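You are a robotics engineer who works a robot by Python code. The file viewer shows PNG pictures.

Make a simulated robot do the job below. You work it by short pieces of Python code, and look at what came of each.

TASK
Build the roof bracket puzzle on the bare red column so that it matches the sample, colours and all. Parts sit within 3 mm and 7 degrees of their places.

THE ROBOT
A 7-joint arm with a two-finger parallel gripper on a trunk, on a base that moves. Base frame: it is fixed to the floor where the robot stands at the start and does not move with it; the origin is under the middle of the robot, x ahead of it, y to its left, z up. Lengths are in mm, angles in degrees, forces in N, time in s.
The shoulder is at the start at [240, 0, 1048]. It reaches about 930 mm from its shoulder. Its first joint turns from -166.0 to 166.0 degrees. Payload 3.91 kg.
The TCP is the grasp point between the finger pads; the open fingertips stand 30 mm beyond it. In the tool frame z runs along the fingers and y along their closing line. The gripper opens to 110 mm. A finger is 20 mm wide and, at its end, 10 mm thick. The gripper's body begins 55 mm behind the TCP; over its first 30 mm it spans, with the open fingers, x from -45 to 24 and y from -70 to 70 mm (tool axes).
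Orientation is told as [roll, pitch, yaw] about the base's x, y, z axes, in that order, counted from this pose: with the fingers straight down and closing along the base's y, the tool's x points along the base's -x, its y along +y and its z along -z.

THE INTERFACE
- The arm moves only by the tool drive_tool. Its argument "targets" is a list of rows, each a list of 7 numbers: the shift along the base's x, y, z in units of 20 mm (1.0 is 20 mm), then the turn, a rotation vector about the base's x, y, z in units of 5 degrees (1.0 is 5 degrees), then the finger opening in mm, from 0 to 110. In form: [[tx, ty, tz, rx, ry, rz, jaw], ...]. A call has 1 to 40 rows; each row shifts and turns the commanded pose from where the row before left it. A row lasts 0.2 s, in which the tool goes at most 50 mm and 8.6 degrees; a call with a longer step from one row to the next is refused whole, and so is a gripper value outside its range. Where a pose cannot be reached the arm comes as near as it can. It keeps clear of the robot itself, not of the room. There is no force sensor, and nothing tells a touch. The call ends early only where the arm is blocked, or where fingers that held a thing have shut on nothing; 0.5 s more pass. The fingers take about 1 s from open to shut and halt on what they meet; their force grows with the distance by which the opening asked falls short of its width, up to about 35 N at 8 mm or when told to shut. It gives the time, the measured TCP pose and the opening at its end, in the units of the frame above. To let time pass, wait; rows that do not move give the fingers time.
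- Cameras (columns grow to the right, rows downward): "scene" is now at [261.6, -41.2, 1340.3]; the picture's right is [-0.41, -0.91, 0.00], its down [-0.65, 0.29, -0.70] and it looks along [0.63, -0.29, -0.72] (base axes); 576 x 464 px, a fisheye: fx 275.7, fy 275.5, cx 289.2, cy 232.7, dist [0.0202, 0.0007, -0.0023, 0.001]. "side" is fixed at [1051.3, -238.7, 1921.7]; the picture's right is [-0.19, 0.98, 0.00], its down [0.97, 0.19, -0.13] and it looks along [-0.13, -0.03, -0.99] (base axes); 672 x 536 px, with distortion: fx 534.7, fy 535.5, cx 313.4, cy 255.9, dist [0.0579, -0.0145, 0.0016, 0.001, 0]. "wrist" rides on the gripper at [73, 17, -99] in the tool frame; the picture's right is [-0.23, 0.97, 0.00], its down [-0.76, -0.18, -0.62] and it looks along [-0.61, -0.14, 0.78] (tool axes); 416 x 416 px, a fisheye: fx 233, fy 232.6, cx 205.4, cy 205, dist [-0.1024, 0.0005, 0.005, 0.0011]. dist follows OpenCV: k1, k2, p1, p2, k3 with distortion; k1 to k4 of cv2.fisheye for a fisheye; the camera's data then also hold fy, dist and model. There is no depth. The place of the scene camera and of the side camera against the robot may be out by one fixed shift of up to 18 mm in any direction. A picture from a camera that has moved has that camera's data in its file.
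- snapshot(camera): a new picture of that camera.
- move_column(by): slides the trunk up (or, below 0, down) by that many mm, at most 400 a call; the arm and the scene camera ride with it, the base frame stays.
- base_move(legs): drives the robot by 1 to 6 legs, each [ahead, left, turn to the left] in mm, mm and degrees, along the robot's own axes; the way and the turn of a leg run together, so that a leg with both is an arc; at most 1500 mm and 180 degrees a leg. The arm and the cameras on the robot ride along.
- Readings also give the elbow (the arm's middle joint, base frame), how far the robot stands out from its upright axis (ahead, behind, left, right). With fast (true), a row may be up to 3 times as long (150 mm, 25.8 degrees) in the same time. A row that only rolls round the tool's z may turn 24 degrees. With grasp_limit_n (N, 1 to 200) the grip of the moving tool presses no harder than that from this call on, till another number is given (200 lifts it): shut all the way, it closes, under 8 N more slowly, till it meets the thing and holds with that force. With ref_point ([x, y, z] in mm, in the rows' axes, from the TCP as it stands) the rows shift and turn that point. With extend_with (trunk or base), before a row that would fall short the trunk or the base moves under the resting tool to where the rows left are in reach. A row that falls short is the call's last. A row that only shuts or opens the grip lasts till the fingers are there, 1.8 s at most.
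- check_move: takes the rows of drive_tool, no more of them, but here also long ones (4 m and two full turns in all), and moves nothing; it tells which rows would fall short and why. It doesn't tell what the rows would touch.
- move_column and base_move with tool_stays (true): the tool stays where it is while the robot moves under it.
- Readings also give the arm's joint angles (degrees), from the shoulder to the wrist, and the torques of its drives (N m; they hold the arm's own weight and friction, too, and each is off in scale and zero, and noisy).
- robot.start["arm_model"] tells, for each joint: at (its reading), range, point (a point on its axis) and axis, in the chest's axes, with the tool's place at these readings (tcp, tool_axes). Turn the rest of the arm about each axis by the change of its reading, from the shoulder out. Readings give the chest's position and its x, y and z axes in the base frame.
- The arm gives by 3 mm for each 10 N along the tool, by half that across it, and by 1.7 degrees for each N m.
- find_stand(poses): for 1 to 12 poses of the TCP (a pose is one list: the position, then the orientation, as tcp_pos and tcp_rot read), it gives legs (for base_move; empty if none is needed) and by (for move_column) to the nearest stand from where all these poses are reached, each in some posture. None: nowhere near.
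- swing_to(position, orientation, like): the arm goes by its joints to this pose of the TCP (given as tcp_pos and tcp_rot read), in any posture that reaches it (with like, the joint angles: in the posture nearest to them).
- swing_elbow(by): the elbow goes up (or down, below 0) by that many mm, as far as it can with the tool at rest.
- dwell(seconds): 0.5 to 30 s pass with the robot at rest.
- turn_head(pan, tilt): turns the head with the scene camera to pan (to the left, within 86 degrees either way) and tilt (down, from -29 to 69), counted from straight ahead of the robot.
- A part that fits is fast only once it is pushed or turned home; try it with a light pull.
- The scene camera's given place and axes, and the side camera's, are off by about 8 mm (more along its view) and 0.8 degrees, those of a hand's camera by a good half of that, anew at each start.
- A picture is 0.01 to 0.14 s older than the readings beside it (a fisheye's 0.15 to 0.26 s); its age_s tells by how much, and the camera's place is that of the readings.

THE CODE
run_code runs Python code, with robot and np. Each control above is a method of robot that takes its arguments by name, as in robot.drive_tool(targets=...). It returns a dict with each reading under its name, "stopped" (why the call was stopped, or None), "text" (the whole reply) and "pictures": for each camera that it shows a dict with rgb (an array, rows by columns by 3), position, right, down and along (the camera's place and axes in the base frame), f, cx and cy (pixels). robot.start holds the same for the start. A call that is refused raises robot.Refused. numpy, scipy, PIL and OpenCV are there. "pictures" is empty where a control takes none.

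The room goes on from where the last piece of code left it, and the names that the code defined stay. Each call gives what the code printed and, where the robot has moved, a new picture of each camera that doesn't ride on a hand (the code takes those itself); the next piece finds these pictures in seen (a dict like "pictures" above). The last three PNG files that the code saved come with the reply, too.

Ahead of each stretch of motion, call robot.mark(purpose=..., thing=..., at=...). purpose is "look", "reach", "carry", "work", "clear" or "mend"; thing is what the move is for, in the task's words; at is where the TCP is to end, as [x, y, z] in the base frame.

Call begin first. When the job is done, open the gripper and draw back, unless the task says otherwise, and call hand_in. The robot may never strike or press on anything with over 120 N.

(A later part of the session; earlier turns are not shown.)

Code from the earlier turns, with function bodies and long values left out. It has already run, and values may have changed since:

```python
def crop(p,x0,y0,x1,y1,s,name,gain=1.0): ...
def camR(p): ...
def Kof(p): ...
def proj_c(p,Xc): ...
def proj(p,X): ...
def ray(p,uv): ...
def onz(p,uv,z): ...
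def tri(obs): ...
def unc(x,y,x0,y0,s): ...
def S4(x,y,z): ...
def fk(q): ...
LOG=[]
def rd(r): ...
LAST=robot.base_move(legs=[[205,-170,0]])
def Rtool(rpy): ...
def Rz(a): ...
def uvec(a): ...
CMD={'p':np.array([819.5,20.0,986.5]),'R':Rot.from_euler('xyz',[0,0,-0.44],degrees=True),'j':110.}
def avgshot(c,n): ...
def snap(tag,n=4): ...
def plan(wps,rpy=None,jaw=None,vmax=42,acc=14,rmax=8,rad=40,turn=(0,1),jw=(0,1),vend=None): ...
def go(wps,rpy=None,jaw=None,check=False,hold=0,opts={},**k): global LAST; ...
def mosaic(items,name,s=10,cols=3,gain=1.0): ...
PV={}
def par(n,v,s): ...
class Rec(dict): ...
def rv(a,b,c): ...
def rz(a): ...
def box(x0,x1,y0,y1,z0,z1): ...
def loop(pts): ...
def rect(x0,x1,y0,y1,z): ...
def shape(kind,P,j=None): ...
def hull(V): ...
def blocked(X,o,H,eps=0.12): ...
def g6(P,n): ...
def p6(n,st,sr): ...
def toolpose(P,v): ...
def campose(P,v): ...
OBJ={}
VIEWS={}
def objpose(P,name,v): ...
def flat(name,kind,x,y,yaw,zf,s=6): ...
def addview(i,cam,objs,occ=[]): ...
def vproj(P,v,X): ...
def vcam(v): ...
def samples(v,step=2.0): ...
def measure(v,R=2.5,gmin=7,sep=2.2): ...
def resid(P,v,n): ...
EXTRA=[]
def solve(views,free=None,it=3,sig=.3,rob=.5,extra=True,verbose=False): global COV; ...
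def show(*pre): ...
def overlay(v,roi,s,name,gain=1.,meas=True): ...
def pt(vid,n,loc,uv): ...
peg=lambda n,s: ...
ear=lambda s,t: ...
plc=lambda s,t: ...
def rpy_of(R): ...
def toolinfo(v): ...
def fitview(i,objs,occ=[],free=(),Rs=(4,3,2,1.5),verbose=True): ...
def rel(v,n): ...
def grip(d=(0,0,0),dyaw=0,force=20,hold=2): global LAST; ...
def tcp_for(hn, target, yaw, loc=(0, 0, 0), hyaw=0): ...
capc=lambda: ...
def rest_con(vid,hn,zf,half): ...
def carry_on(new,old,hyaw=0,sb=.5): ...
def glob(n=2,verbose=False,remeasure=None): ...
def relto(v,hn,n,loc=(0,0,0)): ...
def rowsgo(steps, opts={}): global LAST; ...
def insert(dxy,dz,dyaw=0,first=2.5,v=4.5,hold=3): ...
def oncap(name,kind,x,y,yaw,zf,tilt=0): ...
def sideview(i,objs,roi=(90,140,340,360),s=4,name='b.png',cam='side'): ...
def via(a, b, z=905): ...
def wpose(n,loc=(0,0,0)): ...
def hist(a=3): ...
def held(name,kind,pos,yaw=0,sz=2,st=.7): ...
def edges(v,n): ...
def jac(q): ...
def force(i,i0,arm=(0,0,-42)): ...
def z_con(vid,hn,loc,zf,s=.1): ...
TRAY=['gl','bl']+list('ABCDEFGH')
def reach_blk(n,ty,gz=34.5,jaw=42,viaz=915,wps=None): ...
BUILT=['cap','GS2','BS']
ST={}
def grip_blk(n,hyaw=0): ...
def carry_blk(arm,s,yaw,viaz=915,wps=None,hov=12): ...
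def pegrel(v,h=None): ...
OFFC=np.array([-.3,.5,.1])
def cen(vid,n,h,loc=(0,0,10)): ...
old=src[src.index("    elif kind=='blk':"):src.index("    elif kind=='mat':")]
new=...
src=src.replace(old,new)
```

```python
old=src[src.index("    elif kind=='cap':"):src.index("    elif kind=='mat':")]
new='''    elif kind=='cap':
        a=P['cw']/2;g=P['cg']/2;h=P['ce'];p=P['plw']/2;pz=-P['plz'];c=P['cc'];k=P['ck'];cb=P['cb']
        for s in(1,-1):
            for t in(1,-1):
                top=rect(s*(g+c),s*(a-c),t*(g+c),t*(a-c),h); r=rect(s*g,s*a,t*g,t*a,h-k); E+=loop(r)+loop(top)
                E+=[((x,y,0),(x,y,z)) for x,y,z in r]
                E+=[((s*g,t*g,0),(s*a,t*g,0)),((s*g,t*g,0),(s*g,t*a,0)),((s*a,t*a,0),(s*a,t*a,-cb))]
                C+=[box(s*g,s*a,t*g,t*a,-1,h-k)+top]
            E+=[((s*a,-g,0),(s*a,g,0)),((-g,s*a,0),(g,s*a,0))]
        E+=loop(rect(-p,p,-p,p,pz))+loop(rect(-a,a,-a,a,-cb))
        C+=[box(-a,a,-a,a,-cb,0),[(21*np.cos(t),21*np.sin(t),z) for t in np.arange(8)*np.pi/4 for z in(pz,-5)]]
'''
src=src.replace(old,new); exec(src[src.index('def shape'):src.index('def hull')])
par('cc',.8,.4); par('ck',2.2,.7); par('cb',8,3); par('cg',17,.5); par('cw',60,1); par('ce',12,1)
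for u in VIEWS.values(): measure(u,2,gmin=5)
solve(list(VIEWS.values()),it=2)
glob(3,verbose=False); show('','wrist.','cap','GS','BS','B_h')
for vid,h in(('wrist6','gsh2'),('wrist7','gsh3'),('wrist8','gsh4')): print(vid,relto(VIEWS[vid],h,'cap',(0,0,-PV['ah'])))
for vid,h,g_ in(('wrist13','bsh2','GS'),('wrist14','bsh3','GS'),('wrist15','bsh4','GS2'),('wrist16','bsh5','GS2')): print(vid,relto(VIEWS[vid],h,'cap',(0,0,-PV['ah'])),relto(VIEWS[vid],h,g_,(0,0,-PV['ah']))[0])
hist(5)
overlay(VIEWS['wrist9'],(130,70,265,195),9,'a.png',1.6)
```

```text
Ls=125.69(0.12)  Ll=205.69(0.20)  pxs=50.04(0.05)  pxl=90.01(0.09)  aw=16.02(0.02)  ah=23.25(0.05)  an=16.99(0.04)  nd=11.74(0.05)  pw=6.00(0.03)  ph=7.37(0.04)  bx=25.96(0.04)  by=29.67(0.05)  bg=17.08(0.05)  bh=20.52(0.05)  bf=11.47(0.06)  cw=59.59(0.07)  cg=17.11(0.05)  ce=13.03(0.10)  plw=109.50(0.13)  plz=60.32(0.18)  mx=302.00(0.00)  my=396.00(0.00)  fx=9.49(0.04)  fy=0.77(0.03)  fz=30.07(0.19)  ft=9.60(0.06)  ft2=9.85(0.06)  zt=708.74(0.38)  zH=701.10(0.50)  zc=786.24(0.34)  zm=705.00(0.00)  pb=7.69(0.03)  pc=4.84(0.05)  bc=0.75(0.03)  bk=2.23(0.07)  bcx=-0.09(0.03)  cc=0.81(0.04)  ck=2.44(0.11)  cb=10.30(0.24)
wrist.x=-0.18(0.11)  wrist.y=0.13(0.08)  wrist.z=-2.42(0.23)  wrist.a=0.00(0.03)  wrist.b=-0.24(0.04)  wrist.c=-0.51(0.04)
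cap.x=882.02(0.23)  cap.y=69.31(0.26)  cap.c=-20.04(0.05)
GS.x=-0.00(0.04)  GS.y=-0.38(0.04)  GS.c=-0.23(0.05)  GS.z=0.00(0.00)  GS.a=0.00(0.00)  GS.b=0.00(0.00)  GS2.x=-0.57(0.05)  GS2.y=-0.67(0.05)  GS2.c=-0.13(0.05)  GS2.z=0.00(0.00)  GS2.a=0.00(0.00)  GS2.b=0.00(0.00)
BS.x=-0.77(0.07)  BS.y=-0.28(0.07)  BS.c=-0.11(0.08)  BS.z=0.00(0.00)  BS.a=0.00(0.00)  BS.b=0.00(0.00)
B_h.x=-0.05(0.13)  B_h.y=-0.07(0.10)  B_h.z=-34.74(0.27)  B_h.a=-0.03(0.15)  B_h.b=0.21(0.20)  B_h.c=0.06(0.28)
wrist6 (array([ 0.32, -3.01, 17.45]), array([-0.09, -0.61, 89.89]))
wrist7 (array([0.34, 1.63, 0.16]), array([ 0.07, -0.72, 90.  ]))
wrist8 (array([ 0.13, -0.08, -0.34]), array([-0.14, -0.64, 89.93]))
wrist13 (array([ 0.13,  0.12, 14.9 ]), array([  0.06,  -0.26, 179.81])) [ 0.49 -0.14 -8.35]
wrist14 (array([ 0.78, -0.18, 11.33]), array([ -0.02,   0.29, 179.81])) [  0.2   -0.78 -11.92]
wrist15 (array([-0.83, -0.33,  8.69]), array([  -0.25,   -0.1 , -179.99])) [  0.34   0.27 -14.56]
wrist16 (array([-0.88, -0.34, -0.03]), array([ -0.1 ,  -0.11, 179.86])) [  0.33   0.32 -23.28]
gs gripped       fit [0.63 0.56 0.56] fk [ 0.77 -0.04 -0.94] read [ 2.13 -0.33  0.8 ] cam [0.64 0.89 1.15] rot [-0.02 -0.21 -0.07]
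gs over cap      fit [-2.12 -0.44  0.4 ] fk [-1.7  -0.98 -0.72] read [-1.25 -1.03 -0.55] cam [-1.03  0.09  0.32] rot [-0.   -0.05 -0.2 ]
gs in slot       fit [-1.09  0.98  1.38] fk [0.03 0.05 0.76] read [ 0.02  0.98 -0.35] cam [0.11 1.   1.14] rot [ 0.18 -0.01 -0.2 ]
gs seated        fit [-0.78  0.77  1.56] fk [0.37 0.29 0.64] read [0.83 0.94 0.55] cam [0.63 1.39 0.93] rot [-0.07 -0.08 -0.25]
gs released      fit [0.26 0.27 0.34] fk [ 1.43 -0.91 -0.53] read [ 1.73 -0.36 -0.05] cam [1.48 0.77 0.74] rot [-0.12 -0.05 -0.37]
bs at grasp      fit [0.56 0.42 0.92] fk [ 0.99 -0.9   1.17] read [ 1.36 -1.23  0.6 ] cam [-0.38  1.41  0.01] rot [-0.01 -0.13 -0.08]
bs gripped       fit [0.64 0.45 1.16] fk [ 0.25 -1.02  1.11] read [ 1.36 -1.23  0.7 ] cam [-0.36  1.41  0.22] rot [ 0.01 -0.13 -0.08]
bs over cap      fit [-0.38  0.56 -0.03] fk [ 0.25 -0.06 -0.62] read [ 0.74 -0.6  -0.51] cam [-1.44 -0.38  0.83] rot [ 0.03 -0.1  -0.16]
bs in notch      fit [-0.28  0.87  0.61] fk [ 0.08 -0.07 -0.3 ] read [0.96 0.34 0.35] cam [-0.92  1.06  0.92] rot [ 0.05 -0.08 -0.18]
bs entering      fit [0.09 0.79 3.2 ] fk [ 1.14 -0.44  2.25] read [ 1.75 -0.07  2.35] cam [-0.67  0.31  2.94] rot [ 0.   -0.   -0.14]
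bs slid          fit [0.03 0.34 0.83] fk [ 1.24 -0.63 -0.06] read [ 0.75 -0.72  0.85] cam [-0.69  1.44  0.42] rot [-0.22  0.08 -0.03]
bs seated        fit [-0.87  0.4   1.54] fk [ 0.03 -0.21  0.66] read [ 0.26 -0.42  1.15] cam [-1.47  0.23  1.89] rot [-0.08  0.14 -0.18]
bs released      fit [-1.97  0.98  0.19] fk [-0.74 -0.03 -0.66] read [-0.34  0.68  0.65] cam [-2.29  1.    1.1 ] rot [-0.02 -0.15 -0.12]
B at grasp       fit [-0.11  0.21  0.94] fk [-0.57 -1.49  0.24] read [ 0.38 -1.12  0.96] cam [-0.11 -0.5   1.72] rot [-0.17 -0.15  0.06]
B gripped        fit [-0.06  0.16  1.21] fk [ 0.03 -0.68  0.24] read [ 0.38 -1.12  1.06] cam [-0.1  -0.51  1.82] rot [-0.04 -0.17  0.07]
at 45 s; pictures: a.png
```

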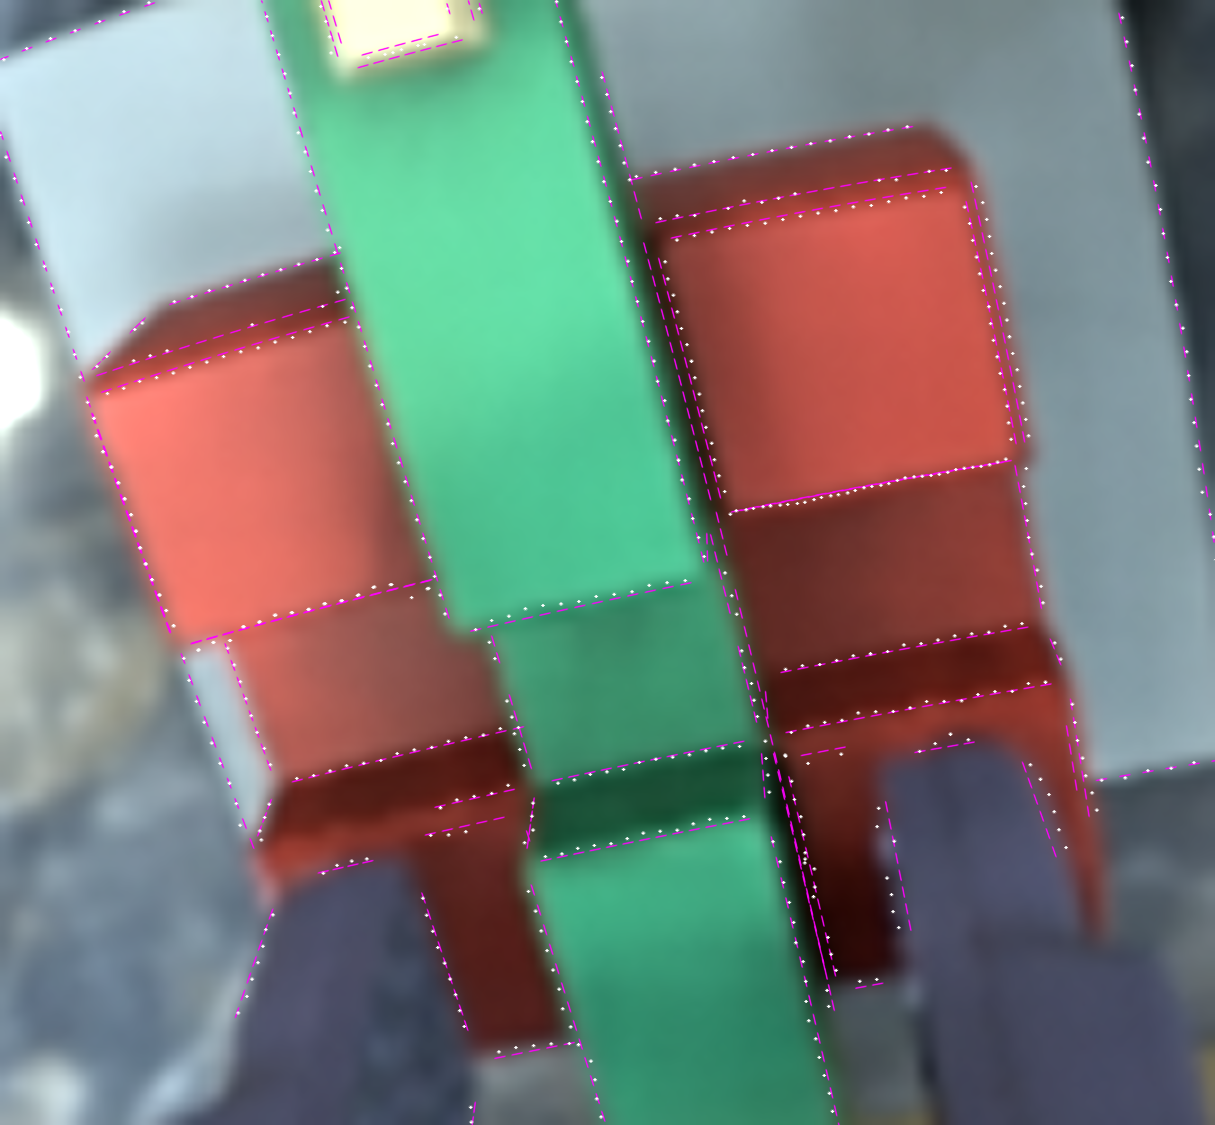

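```python
par('sk',0,1)
keep=dict(PV)
oncap('GS','gs',.2,-.1,90,lambda P:P['ah']+P['sk']); oncap('GS2','gs',-.4,-.3,90,lambda P:P['ah']+P['sk']); oncap('BS','bs',-.6,0,0,lambda P:P['ah']+P['sk'])
PV.update(keep)
EXTRA[:]=[x for x in EXTRA if not x[3][1].endswith('_z')]
z_con('wrist8','gsh4',lambda P:(0,0,0),lambda P:P['zc']+P['ah']+P['sk']+.2,.25)
z_con('wrist14','bsh3',lambda P:(0,0,0),lambda P:P['zc']+2*(P['ah']+P['sk'])-P['nd'],.2)
z_con('wrist16','bsh5',lambda P:(0,0,0),lambda P:P['zc']+P['ah']+P['sk'],.12)
glob(2); show('','wrist.','cap','GS','BS','B_h')
for vid,h in(('wrist6','gsh2'),('wrist7','gsh3'),('wrist8','gsh4')): print(vid,relto(VIEWS[vid],h,'cap',(0,0,-PV['ah'])))
for vid,h,g_ in(('wrist13','bsh2','GS'),('wrist14','bsh3','GS'),('wrist15','bsh4','GS2'),('wrist16','bsh5','GS2')): print(vid,relto(VIEWS[vid],h,'cap',(0,0,-PV['ah'])),relto(VIEWS[vid],h,g_,(0,0,-PV['ah']))[0])
edges(VIEWS['wrist9'],'GS'); edges(VIEWS['wrist9'],'cap')
```

```text
Ls=125.66(0.12)  Ll=205.63(0.20)  pxs=50.04(0.05)  pxl=89.99(0.09)  aw=16.01(0.02)  ah=23.20(0.05)  an=16.98(0.04)  nd=11.74(0.05)  pw=6.00(0.03)  ph=7.36(0.04)  bx=25.95(0.04)  by=29.67(0.05)  bg=17.07(0.05)  bh=20.50(0.05)  bf=11.45(0.06)  cw=59.73(0.08)  cg=17.17(0.05)  ce=13.23(0.11)  plw=109.70(0.13)  plz=60.17(0.18)  mx=302.00(0.00)  my=396.00(0.00)  fx=9.48(0.04)  fy=0.79(0.03)  fz=30.08(0.19)  ft=9.61(0.06)  ft2=9.91(0.06)  zt=708.87(0.38)  zH=701.18(0.50)  zc=785.82(0.36)  zm=705.00(0.00)  pb=7.68(0.03)  pc=4.84(0.05)  bc=0.75(0.03)  bk=2.23(0.07)  bcx=-0.09(0.03)  cc=0.80(0.04)  ck=2.41(0.11)  cb=10.03(0.25)  sk=0.64(0.13)
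wrist.x=-0.11(0.11)  wrist.y=0.08(0.08)  wrist.z=-2.51(0.23)  wrist.a=-0.01(0.03)  wrist.b=-0.25(0.04)  wrist.c=-0.53(0.04)
cap.x=882.03(0.23)  cap.y=69.37(0.26)  cap.c=-20.03(0.05)
GS.x=0.08(0.04)  GS.y=-0.46(0.04)  GS.c=-0.22(0.05)  GS.z=0.00(0.00)  GS.a=0.00(0.00)  GS.b=0.00(0.00)  GS2.x=-0.42(0.05)  GS2.y=-0.71(0.05)  GS2.c=-0.13(0.05)  GS2.z=0.00(0.00)  GS2.a=0.00(0.00)  GS2.b=0.00(0.00)
BS.x=-0.64(0.07)  BS.y=-0.33(0.07)  BS.c=-0.11(0.08)  BS.z=0.00(0.00)  BS.a=0.00(0.00)  BS.b=0.00(0.00)
B_h.x=-0.14(0.13)  B_h.y=-0.07(0.10)  B_h.z=-34.56(0.27)  B_h.a=-0.03(0.15)  B_h.b=0.22(0.20)  B_h.c=0.06(0.28)
wrist6 (array([ 0.29, -3.13, 18.  ]), array([-0.1 , -0.64, 89.89]))
wrist7 (array([0.35, 1.54, 0.64]), array([ 0.08, -0.78, 90.  ]))
wrist8 (array([ 0.19, -0.14,  0.09]), array([-0.17, -0.75, 89.9 ]))
wrist13 (array([ 0.25,  0.04, 15.56]), array([  0.04,  -0.23, 179.8 ])) [ 0.5  -0.16 -8.28]
wrist14 (array([ 0.94, -0.27, 12.1 ]), array([ -0.04,   0.44, 179.79])) [  0.19  -0.85 -11.75]
wrist15 (array([-0.69, -0.37,  9.35]), array([  -0.26,   -0.08, -179.99])) [  0.34   0.27 -14.49]
wrist16 (array([-0.74, -0.39,  0.61]), array([ -0.1 ,  -0.13, 179.86])) [  0.33   0.33 -23.24]
GS [8. 8. 0.] [63.  8.  0.] 33 res 0.10 n [-0.97  0.22] w 0.33
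GS [  0.   8. -23.] [ 41.   8. -23.] 7 res -0.39 n [-0.97  0.23] w 0.22
GS [  0.   8. -12.] [  8.   8. -12.] 5 res 0.34 n [-0.97  0.24] w 0.25
GS [ 8. -8.  0.] [63. -8.  0.] 33 res -0.14 n [-0.95  0.3 ] w 0.37
GS [ 8. -8.  0.] [  8.  -8. -12.] 4 res -0.07 n [0.99 0.14] w 0.64
GS [  0.  -8. -12.] [  8.  -8. -12.] 5 res -0.51 n [-0.96  0.29] w 1.00
GS [63. -8.  0.] [63.  8.  0.] 10 res -0.02 n [0.16 0.99] w 0.68
GS [ 8. -8.  0.] [8. 8. 0.] 13 res 0.60 n [0.2  0.98] w 0.66
GS [  8.  -8. -12.] [  8.   8. -12.] 12 res -0.19 n [0.2  0.98] w 0.66
GS [47.  3.  7.] [47. -3.  7.] 4 res 0.21 n [-0.17 -0.99] w 1.00
GS [46.  4.  5.] [46. -4.  5.] 4 res 0.23 n [-0.17 -0.99] w 0.40
GS [46.  4.  0.] [46. -4.  0.] 5 res 0.45 n [-0.17 -0.99] w 0.98
GS [-8.  8.  0.] [-63.   8.   0.] 40 res -0.04 n [ 0.97 -0.26] w 0.30
GS [  0.   8. -23.] [-41.   8. -23.] 8 res 0.09 n [ 0.97 -0.26] w 0.52
GS [-8. -8.  0.] [-63.  -8.   0.] 40 res 0.06 n [ 0.96 -0.29] w 0.37
GS [-63.  -8.   0.] [-63.   8.   0.] 15 res -0.33 n [0.27 0.96] w 0.63
GS [-8. -8.  0.] [-8.  8.  0.] 13 res 0.73 n [0.21 0.98] w 0.61
GS [-47.  -3.   7.] [-47.   3.   7.] 5 res -0.52 n [0.26 0.97] w 0.25
GS [-47.   3.   7.] [-53.   3.   7.] 4 res 0.10 n [ 0.96 -0.28] w 0.70
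GS [-54.  -4.   5.] [-46.  -4.   5.] 6 res -0.30 n [-0.96  0.28] w 0.25
GS [-54.   4.   5.] [-54.  -4.   5.] 7 res 0.19 n [-0.27 -0.96] w 0.33
GS [-46.   4.   0.] [-54.   4.   0.] 6 res 0.08 n [ 0.96 -0.27] w 0.25
GS [-54.   4.   0.] [-54.  -4.   0.] 7 res 0.18 n [-0.26 -0.96] w 0.33
cap [ 9.  9. 11.] [30.  9. 11.] 5 res -0.22 n [-0.22 -0.98] w 0.40
cap [29. 29. 13.] [ 9. 29. 13.] 4 res 0.43 n [0.2  0.98] w 0.93
cap [9. 9. 0.] [30.  9.  0.] 14 res -0.09 n [-0.23 -0.97] w 0.58
cap [ 9. -9. 11.] [30. -9. 11.] 14 res -0.22 n [-0.26 -0.97] w 0.39
cap [30. -9. 11.] [ 30. -30.  11.] 15 res 0.03 n [ 0.94 -0.33] w 0.61
cap [ 30. -30.  11.] [  9. -30.  11.] 7 res 0.14 n [0.29 0.96] w 0.09
cap [ 9. -9. 13.] [29. -9. 13.] 14 res -0.26 n [-0.26 -0.97] w 0.39
cap [29. -9. 13.] [ 29. -29.  13.] 14 res -0.11 n [ 0.94 -0.34] w 0.64
cap [ 29. -29.  13.] [  9. -29.  13.] 15 res -0.43 n [0.29 0.96] w 0.16
cap [30. -9.  0.] [30.  9.  0.] 8 res -0.01 n [-0.94  0.34] w 0.87
cap [-9.  9. 11.] [-30.   9.  11.] 16 res 0.24 n [0.18 0.98] w 0.39
cap [-30.   9.  11.] [-30.  30.  11.] 8 res 0.20 n [-0.99  0.16] w 0.37
cap [-9. 29. 13.] [-9.  9. 13.] 10 res -0.03 n [ 0.97 -0.23] w 0.10
cap [-9.  9.  0.] [-30.   9.   0.] 15 res 0.15 n [0.18 0.98] w 0.38
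cap [-9. -9. 11.] [-30.  -9.  11.] 17 res -0.20 n [0.18 0.98] w 0.54
cap [-30.  -9.  11.] [-30. -30.  11.] 16 res -0.50 n [ 0.98 -0.2 ] w 0.15
cap [-30. -30.  11.] [ -9. -30.  11.] 14 res 0.08 n [-0.18 -0.98] w 0.06
cap [-9. -9. 13.] [-29.  -9.  13.] 16 res -0.12 n [0.18 0.98] w 0.57
cap [-29.  -9.  13.] [-29. -29.  13.] 15 res 0.39 n [ 0.98 -0.2 ] w 0.11
cap [-29. -29.  13.] [ -9. -29.  13.] 16 res 0.50 n [-0.18 -0.98] w 0.11
cap [ -9. -29.  13.] [-9. -9. 13.] 15 res 0.39 n [-0.97  0.25] w 0.16
cap [-30.  -9.   0.] [-30.   9.   0.] 9 res 0.24 n [-0.98  0.18] w 0.81
cap [-55. -55. -60.] [ 55. -55. -60.] 30 res -0.05 n [-0.22 -0.97] w 0.45
cap [ 55. -55. -60.] [ 55.  55. -60.] 24 res -0.12 n [-0.94  0.33] w 0.49
cap [ 55.  55. -60.] [-55.  55. -60.] 6 res 0.02 n [0.16 0.99] w 1.00
cap [-55.  55. -60.] [-55. -55. -60.] 40 res -0.06 n [ 0.98 -0.18] w 0.39
cap [-30. -30. -10.] [ 30. -30. -10.] 25 res -0.06 n [-0.23 -0.97] w 0.49
at 45 s; pictures: none, as the robot has not moved
```

```python
for k,s in(('f',.8),('fy',.4),('cx',.8),('cy',.8),('k',.004),('k2',.003)): par('wi.'+k,0,s)
def wintr(P,p):
    return {'model':'fisheye','f':p['f']+P['wi.f'],'fy':p['fy']+P['wi.f']+P['wi.fy'],'cx':p['cx']+P['wi.cx'],'cy':p['cy']+P['wi.cy'],'dist':p['dist']+np.array([P['wi.k'],P['wi.k2'],0,0])}
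def vproj(P,v,X):
    R,t=campose(P,v); return proj_c(wintr(P,v['p']) if v['cam']=='wrist' else v['p'],(X-t)@R)
def cost():
    return sum((v['M'][n]['w']**2*np.log1p((resid(PV,v,n)/.5)**2)).sum() for v in VIEWS.values() if v['cam']=='wrist' for n in v['M'] if n!='fin')*.25/.09
print(cost()); glob(2); print(cost()); show('','wi.','wrist.','GS','BS','B_h'); print(PV['wi.k'],PV['wi.k2'])
def grip_blk(n,hyaw=0):
    v=VIEWS['wrist%d'%(len(LOG)-1)]; r,a=rel(v,n)
    assert abs(r[0])<3 and abs(r[1])<3
    grip(); e=snap(n+' gripped',6); TRAY.remove(n)
    h=n+'_h'; held(h,'blk',r*[1,0,1],hyaw); i=len(LOG)-1
    rest_con('wrist%d'%i,h,(lambda P:P['zH']) if n=='H' else (lambda P:P['zt']),25)
    v=fitview(i,['fin',h]+TRAY,free=[h],verbose=False); show(h+'.')
    ST.update(n=n,h=h,hyaw=hyaw)
    assert abs(LAST['grip_width']-(25.8 if hyaw else 29.6))<1.2
    return v
ST.update(n='B',h='B_h',hyaw=0); OFFC=np.array([-.8,.4,.2])
v=carry_blk('GS2',1,70)
crop(LOG[-1]['wrist'],140,100,270,230,8,'b.png',1.3)
```

```text
2362.647000256765
2315.3105891013515
Ls=125.80(0.13)  Ll=205.79(0.21)  pxs=50.08(0.05)  pxl=90.05(0.10)  aw=16.01(0.02)  ah=23.16(0.05)  an=16.99(0.04)  nd=11.70(0.05)  pw=6.00(0.03)  ph=7.34(0.04)  bx=25.95(0.04)  by=29.68(0.05)  bg=17.06(0.05)  bh=20.46(0.05)  bf=11.44(0.06)  cw=59.70(0.08)  cg=17.18(0.05)  ce=13.30(0.11)  plw=109.86(0.14)  plz=60.31(0.20)  mx=302.00(0.00)  my=396.00(0.00)  fx=9.44(0.04)  fy=0.78(0.03)  fz=30.09(0.19)  ft=9.62(0.06)  ft2=9.96(0.06)  zt=709.06(0.38)  zH=701.19(0.51)  zc=785.82(0.36)  zm=705.00(0.00)  pb=7.68(0.03)  pc=4.81(0.05)  bc=0.76(0.03)  bk=2.23(0.06)  bcx=-0.09(0.03)  cc=0.80(0.04)  ck=2.45(0.11)  cb=10.43(0.25)  sk=0.65(0.14)
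wi.f=0.05(0.24)  wi.fy=0.06(0.12)  wi.cx=0.85(0.19)  wi.cy=1.07(0.28)  wi.k=-0.00(0.00)  wi.k2=0.00(0.00)
wrist.x=-0.04(0.14)  wrist.y=0.02(0.09)  wrist.z=-2.45(0.26)  wrist.a=-0.14(0.05)  wrist.b=-0.59(0.08)  wrist.c=-0.66(0.05)
GS.x=0.08(0.04)  GS.y=-0.47(0.05)  GS.c=-0.21(0.05)  GS.z=0.00(0.00)  GS.a=0.00(0.00)  GS.b=0.00(0.00)  GS2.x=-0.43(0.05)  GS2.y=-0.72(0.05)  GS2.c=-0.12(0.05)  GS2.z=0.00(0.00)  GS2.a=0.00(0.00)  GS2.b=0.00(0.00)
BS.x=-0.60(0.07)  BS.y=-0.34(0.07)  BS.c=-0.09(0.08)  BS.z=0.00(0.00)  BS.a=0.00(0.00)  BS.b=0.00(0.00)
B_h.x=-0.19(0.14)  B_h.y=-0.06(0.10)  B_h.z=-34.37(0.28)  B_h.a=-0.02(0.15)  B_h.b=0.22(0.20)  B_h.c=0.05(0.28)
-0.002924259234577376 0.002009158356212161
None tcp [900.4, 115.1, 856.9] [-0.1, -0.1, 69.9] w 29.7 q [-81.1, 95.6, 93.0, 96.3, 84.9, 86.3, 94.6] elbow [542.3, 175.9, 1082.2] base [208.5, -171.4, -0.4] chest [349.9, -170.8, 1047.6] tau [0.34, 18.03, -9.9, -0.72, -0.03, 0.01, 0.06] t 50.1
   rows 26 cmd [899.47 115.67 855.8 ] [ 0.   0.  69.8] err [ 0.93 -0.57  1.1 ]
snap 20 B over peg cam in cmd tool [ 73.37  17.94 -98.  ] cam in read tool [ 72.96  18.96 -97.06]
wrist20 fit [898.67 115.7  856.98] [-0.24 -0.27 69.95] | camdata-cmd [-0.12  1.21  1.23] [-0.16 -0.13 69.93] | fit-cmd [-0.8   0.03  1.18] | read-cmd [ 0.93 -0.57  1.1 ]
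B_h.x=-0.27(0.13)  B_h.y=0.05(0.08)  B_h.z=-34.27(0.27)  B_h.a=-0.02(0.14)  B_h.b=0.26(0.17)  B_h.c=0.01(0.21)
B over peg       fit [-0.81  0.17  1.25] fk [-0.1  -0.05  0.85] read [ 0.93 -0.57  1.1 ] cam [-0.12  1.21  1.23] rot [-0.25 -0.26  0.17]
block to peg [-0.27 -0.11 13.14] [-0.27  0.    0.12] {'fin': 0.38, 'B_h': 0.17, 'cap': 0.2, 'GS2': 0.18, 'BS': 0.13}
at 50 s; pictures: scene, side, a.png, b.png
```

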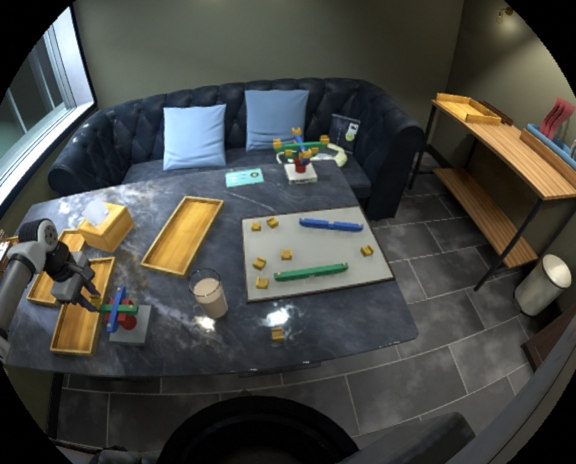

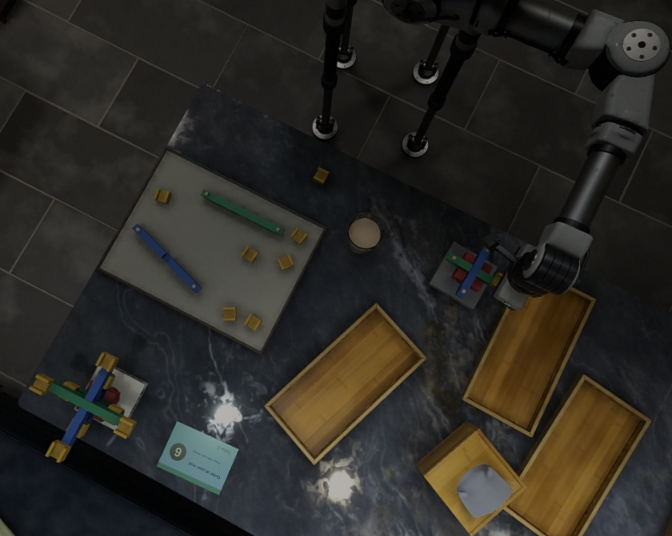

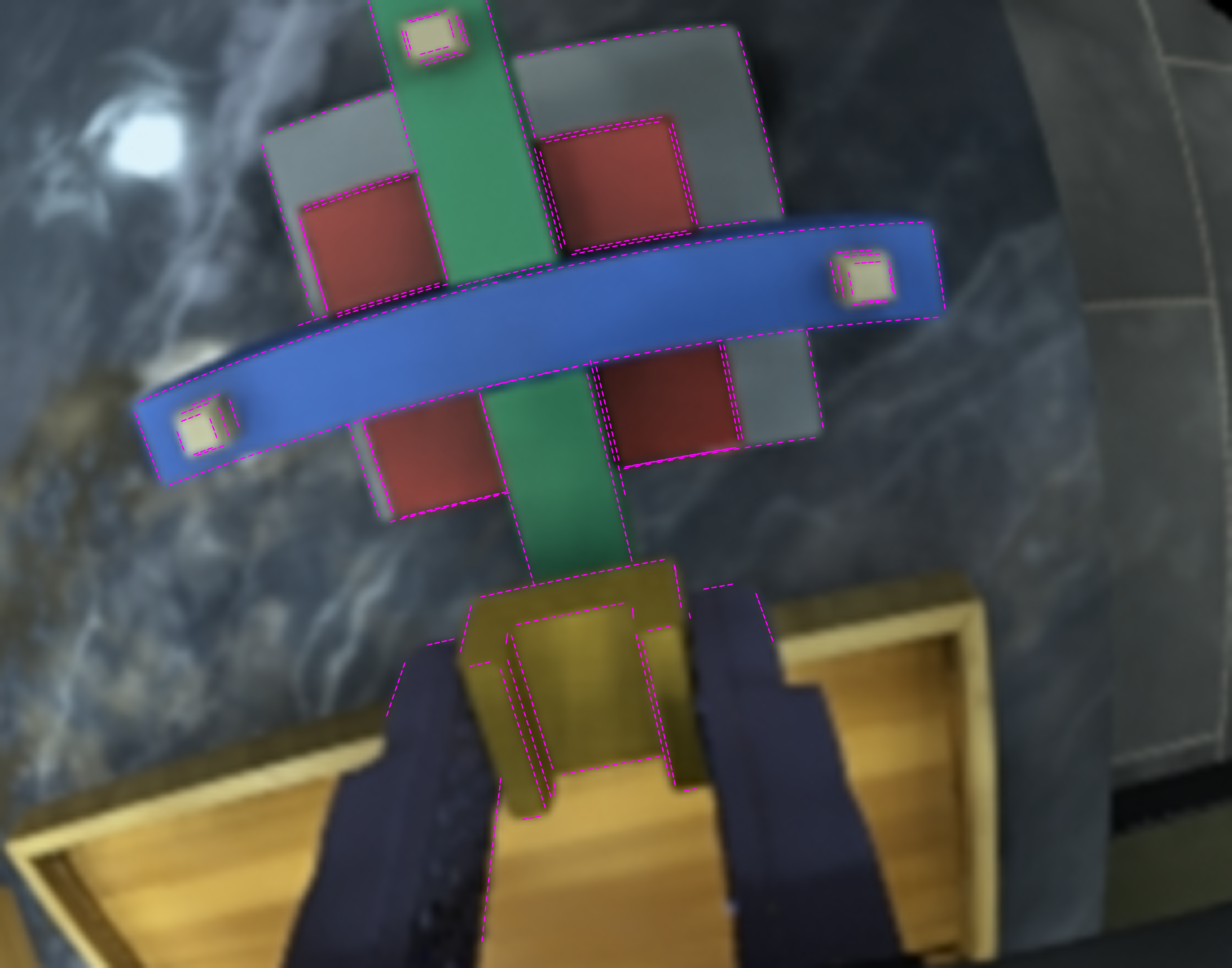

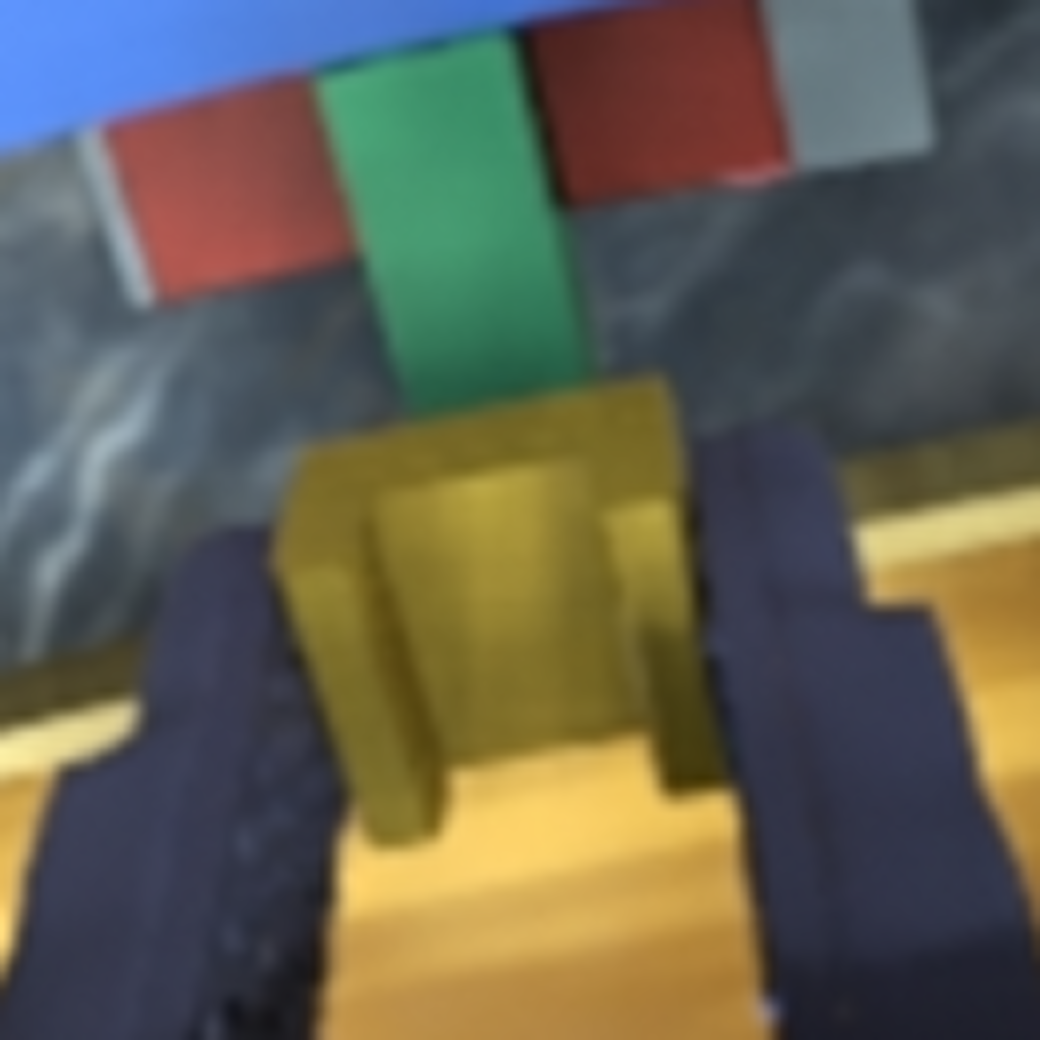

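```python
def tiltcheck(v,names):
    # fits a free copy of each placed part in this one view and tells how it differs
    out={}; keepM=v['M']; keepo=list(v['objs'])
    for n in names:
        t='tmp'+n; p6(t+'.',1.5,3)
        def f(P,u,n=n,t=t):
            R,c=objpose(P,n,u); dR,dt=g6(P,t+'.'); return R@dR,c+R@dt
        OBJ[t]=(OBJ[n][0],f); v['objs']=[(t if o==n else o) for o in v['objs']]
    for R in(4,3,2,1.5):
        measure(v,R); solve([v],free=lambda k:k.startswith('tmp'),extra=False)
    for n in names:
        t='tmp'+n; out[n]=np.array([PV[t+'.'+k] for k in 'xyzabc']); print('  moved?',n,out[n])
    v['objs']=keepo; v['M']=keepM; return out
def lower_blk(to,gain=1.,first=2.5):
    r=ST['r']; c,a=wpose(ST['arm']); d=-(rz(a)@[r[0],r[1],0])*gain
    assert np.linalg.norm(d)<4
    insert(d,r[2]-to,-ST['a'][2]*gain if abs(ST['a'][2])>.4 else 0,first=first,v=3.2)
    e=snap(ST['n']+' lowered',6); i=len(LOG)-1
    v=fitview(i,['fin',ST['h'],'cap'],occ=BUILT[1:],verbose=False); v['objs']+=v['occ']; v['occ']=[]
    ST['tilt']=tiltcheck(v,[ST['arm']]); measure(v,1.5); pegrel(v); print('force',force(i,ST['i0'],(0,0,-33)))
    overlay(v,(70,20,350,240),4.4,'a.png',meas=False); VIEWS.pop(v['id']); return v
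v=lower_blk(4.3)
```

```text
None tcp [899.9, 115.9, 847.2] [-0.1, -0.1, 69.9] w 29.7 q [-81.0, 94.9, 93.8, 96.3, 85.6, 85.6, 94.6] elbow [544.6, 174.8, 1077.7] base [208.5, -171.4, -0.4] chest [349.9, -170.8, 1047.6] tau [0.31, 18.47, -9.78, -0.55, -0.06, -0.03, 0.07] t 51.6
   cmd [899.46 115.96 846.96] 69.80490601471718 err [ 0.44 -0.06  0.24]
snap 21 B lowered cam in cmd tool [ 75.3   17.12 -97.64] cam in read tool [ 75.19  17.51 -97.56]
wrist21 fit [898.72 115.8  847.66] [-0.19 -0.3  69.99] | camdata-cmd [-0.11 -0.63  0.99] [-0.08 -0.25 69.96] | fit-cmd [-0.74 -0.16  0.7 ] | read-cmd [ 0.44 -0.06  0.24]
  moved? GS2 [-0.13 -0.07 -0.17  0.17 -0.66  0.16]
block to peg [-0.27 -0.14  3.75] [-0.21 -0.03  0.13] {'fin': 0.24, 'B_h': 0.18, 'cap': 0.24, 'GS2': 0.21, 'BS': 0.13}
force [-0.06  0.07 -0.23]
at 52 s; pictures: scene, side, a.png
```

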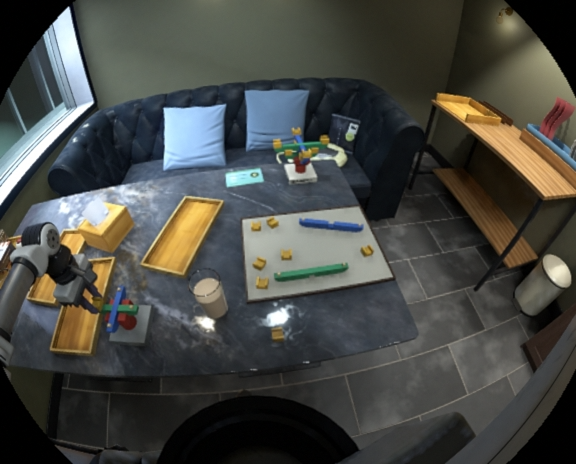

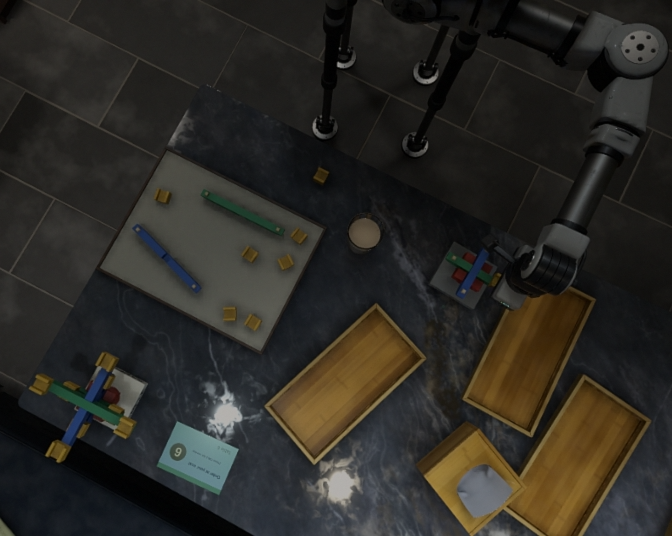

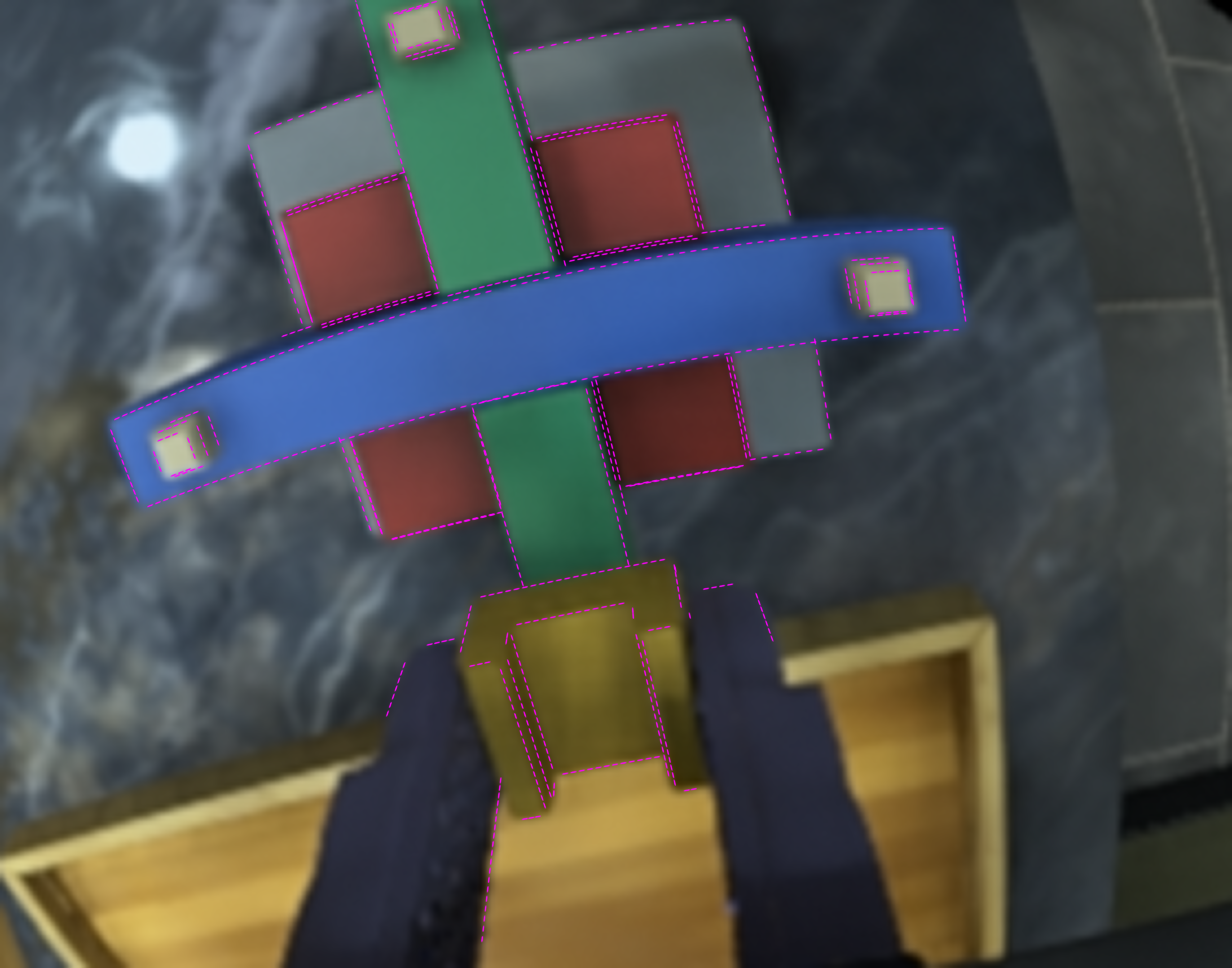

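```python
def onarm(name,arm,s):
    par(name+'.x',0,.8);par(name+'.y',0,.8);par(name+'.c',0,3)
    ref=ARMREF[name]=[arm]
    def f(P,v):
        a=next((o for o in (v['objs']+v['occ'] if v else []) if o[:2]==arm[:2] and o[:2].isupper()),ref[0])
        R,t=objpose(P,a,v); return R@rz(P[name+'.c']),t+R@np.array([s*P['px'+OBJ[arm][0][1]]+P[name+'.x'],P[name+'.y'],P['skb']])
    OBJ[name]=('blk',f)
ARMREF={}; par('skb',.5,.5)
def release_blk(to=1.1,jaw=44):
    dz=max(0,ST['r'][2]-to); assert dz<4.5
    if dz>.6: rowsgo([(0,0,-dz,0,0)])
    robot.mark(purpose='clear',thing='yellow block of the puzzle',at=list(CMD['p']))
    rowsgo([(0,0,0,0,jaw)])
    e=snap(ST['n']+' released',6); i=len(LOG)-1; n='p'+ST['n']; onarm(n,ST['arm'],ST['s']); BUILT.append(n)
    v=fitview(i,['fin']+BUILT,free=[n+'.'],verbose=False); show(n+'.'); out=tiltcheck(v,[n,ST['arm']])
    overlay(v,(70,20,350,240),4.4,'b.png',meas=False)
    assert abs(out[n][2])<1.2 and np.abs(out[ST['arm']][:3]).max()<.9
    return v
v=release_blk()
```

```text
None tcp [899.9, 115.8, 844.2] [0.0, -0.1, 69.9] w 29.7 q [-81.0, 94.7, 94.0, 96.3, 85.9, 85.4, 94.6] elbow [542.4, 178.3, 1075.5] base [208.5, -171.4, -0.4] chest [350.0, -170.8, 1047.6] tau [0.55, 17.92, -9.87, -0.42, 0.04, -0.1, 0.03] t 52.1
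   cmd [899.46 115.96 844.31] 69.80490601471718 err [ 0.44 -0.16 -0.11]
None tcp [899.9, 115.8, 844.3] [0.0, -0.1, 69.9] w 43.4 q [-81.0, 94.7, 94.0, 96.3, 85.9, 85.4, 94.6] elbow [542.4, 178.3, 1075.5] base [208.5, -171.4, -0.4] chest [349.9, -170.8, 1047.6] tau [0.41, 18.03, -9.8, -0.5, 0.0, 0.01, 0.05] t 52.9
   cmd [899.46 115.96 844.31] 69.80490601471718 err [ 0.44 -0.16 -0.01]
snap 22 B released cam in cmd tool [ 74.13  17.12 -97.59] cam in read tool [ 73.93  17.71 -97.73]
wrist22 fit [898.84 115.89 844.47] [-0.22 -0.18 69.94] | camdata-cmd [0.39 0.27 0.85] [-0.17 -0.16 69.95] | fit-cmd [-0.62 -0.07  0.16] | read-cmd [ 0.44 -0.16 -0.01]
pB.x=-0.17(0.06)  pB.y=-0.40(0.08)  pB.c=-0.32(0.23)
  moved? pB [-0.37  0.29  0.58  0.58  0.1   0.21]
  moved? GS2 [-0.11 -0.04  0.08  0.03 -0.84  0.13]
at 53 s; pictures: scene, side, b.png
```

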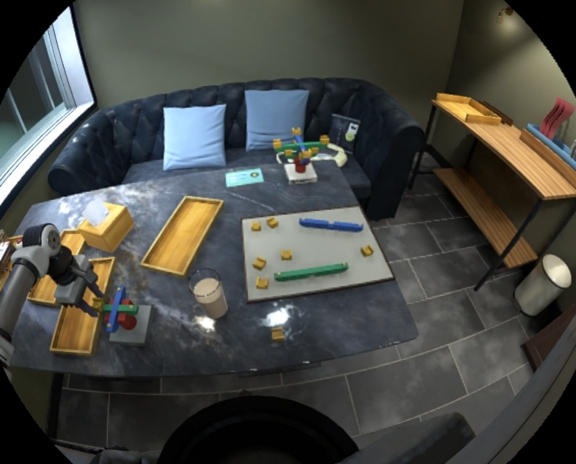

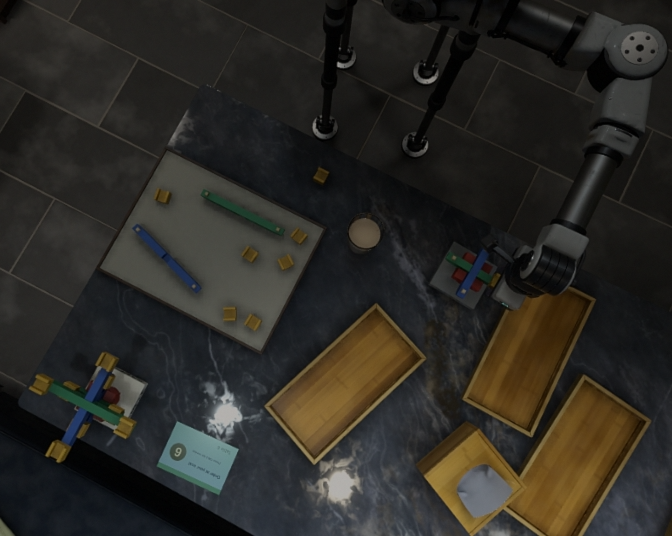

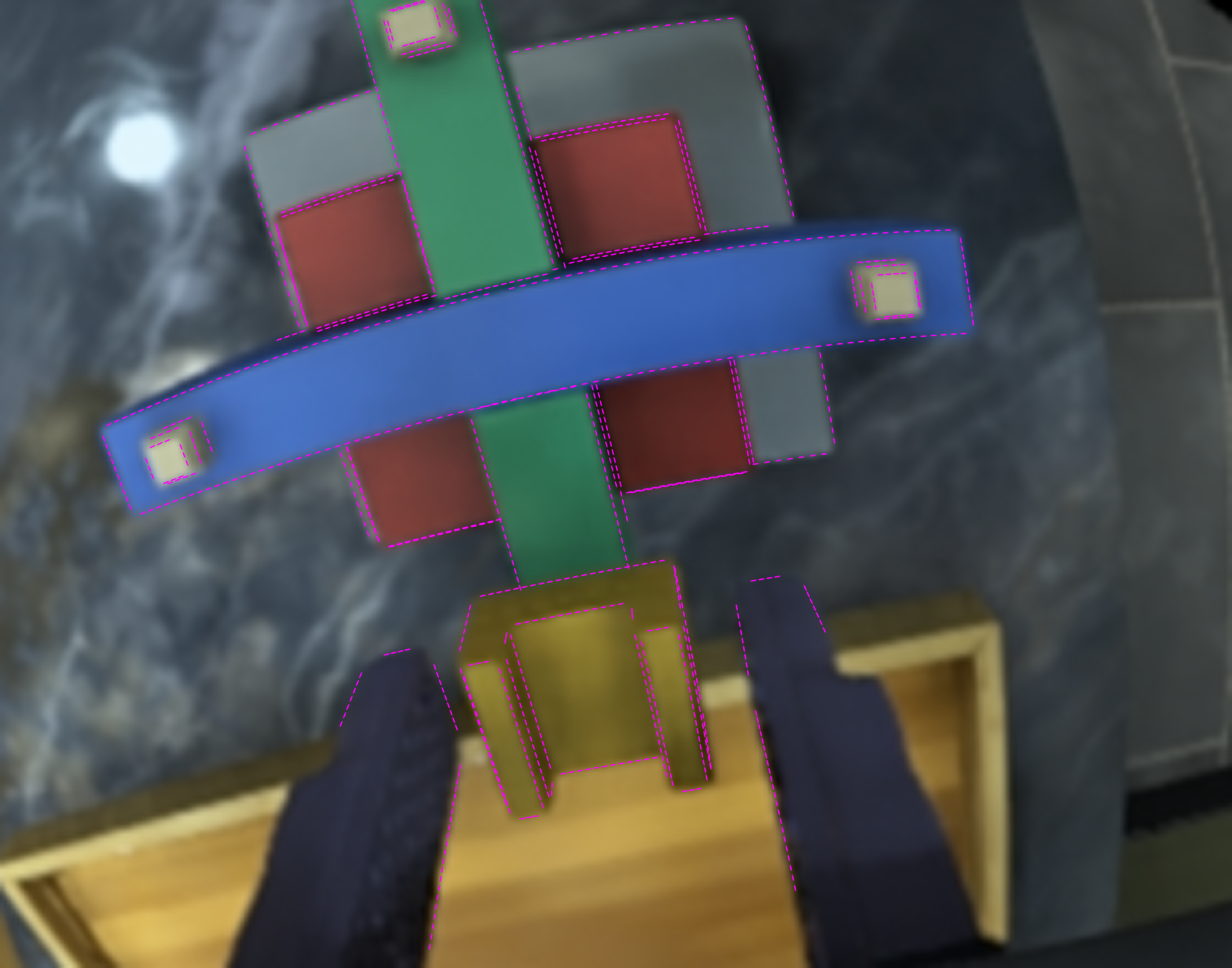

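```python
OFF=np.array([.3,.4,.8]); OFFC=np.array([-.7,.3,.6])
v=reach_blk('E',40,jaw=44)
assert np.median(np.abs(resid(PV,v,'E')))<.4 and len(v['M']['E']['w'])>90
grip_blk('E')
v=carry_blk('GS2',-1,70)
```

```text
None tcp [933.2, -325.9, 742.0] [0.1, 0.1, 38.2] w 43.4 q [-32.4, 88.9, 103.5, 100.1, 93.5, 77.0, 73.1] elbow [774.8, -9.8, 1033.0] base [208.5, -171.4, -0.4] chest [352.2, -170.4, 1046.5] tau [0.18, 17.94, -9.81, 0.43, -0.04, 0.04, 0.03] t 57.4
   rows 22 cmd [ 931.71 -322.95  742.81] [ 0.    0.   38.35] err [ 1.49 -2.95 -0.81]
snap 23 E at grasp cam in cmd tool [ 73.19  16.77 -98.19] cam in read tool [ 72.75  20.   -98.84]
wrist23 fit [ 932.93 -322.15  742.55] [ 0.01 -0.1  38.32] | camdata-cmd [1.14 0.17 1.2 ] [ 0.1  -0.02 38.17] | fit-cmd [ 1.22  0.8  -0.26] | read-cmd [ 1.49 -2.95 -0.81]
(array([ -0.99,   0.16, -33.49]), array([-0.05,  0.14, -0.22])) res 0.32300629146753945 223
None tcp [933.2, -325.9, 742.1] [0.1, 0.1, 38.2] w 29.5 q [-32.4, 88.9, 103.5, 100.2, 93.5, 77.0, 73.1] elbow [774.8, -9.8, 1033.0] base [208.5, -171.4, -0.4] chest [352.2, -170.4, 1046.5] tau [0.45, 17.48, -9.55, 0.28, -0.01, -0.04, 0.07] t 59.4
snap 24 E gripped cam in cmd tool [ 73.19  16.77 -98.29] cam in read tool [ 72.75  20.   -98.84]
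wrist24 fit [ 932.63 -322.38  743.04] [ 0.01 -0.13 38.3 ] | camdata-cmd [1.14 0.17 1.3 ] [ 0.1  -0.02 38.18] | fit-cmd [0.92 0.57 0.23] | read-cmd [ 1.49 -2.95 -0.71]
E_h.x=-0.63(0.10)  E_h.y=0.07(0.08)  E_h.z=-33.92(0.12)  E_h.a=-0.03(0.14)  E_h.b=0.08(0.21)  E_h.c=-0.11(0.27)
None tcp [865.8, 21.6, 855.4] [-0.1, 0.3, 70.0] w 29.5 q [-81.8, 96.6, 92.3, 112.4, 84.6, 85.2, 79.3] elbow [537.6, 175.8, 1086.6] base [208.5, -171.4, -0.4] chest [352.2, -170.4, 1046.5] tau [0.4, 16.41, -9.6, -0.7, -0.04, -0.02, 0.08] t 63.3
   rows 19 cmd [865.2   22.19 854.95] [ 0.    0.   69.98] err [ 0.6  -0.59  0.45]
snap 25 E over peg cam in cmd tool [ 71.42  16.98 -98.45] cam in read tool [ 71.57  17.6  -97.66]
wrist25 fit [864.54  24.04 855.53] [-0.19  0.23 70.08] | camdata-cmd [1.58 2.25 1.43] [-0.18  0.06 69.91] | fit-cmd [-0.67  1.85  0.58] | read-cmd [ 0.6  -0.59  0.45]
E_h.x=-0.61(0.13)  E_h.y=0.11(0.07)  E_h.z=-33.75(0.27)  E_h.a=-0.05(0.14)  E_h.b=-0.00(0.18)  E_h.c=-0.11(0.20)
E over peg       fit [-0.46  1.86  0.74] fk [2.52 1.13 0.73] read [ 0.6  -0.59  0.45] cam [1.58 2.25 1.43] rot [-0.19  0.22  0.09]
block to peg [ 1.34  0.45 12.04] [-0.24  0.21  0.09] {'fin': 0.19, 'E_h': 0.22, 'cap': 0.18, 'GS2': 0.34, 'BS': 0.24, 'pB': 0.21}
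at 63 s; pictures: scene, side, c.png, a.png
```

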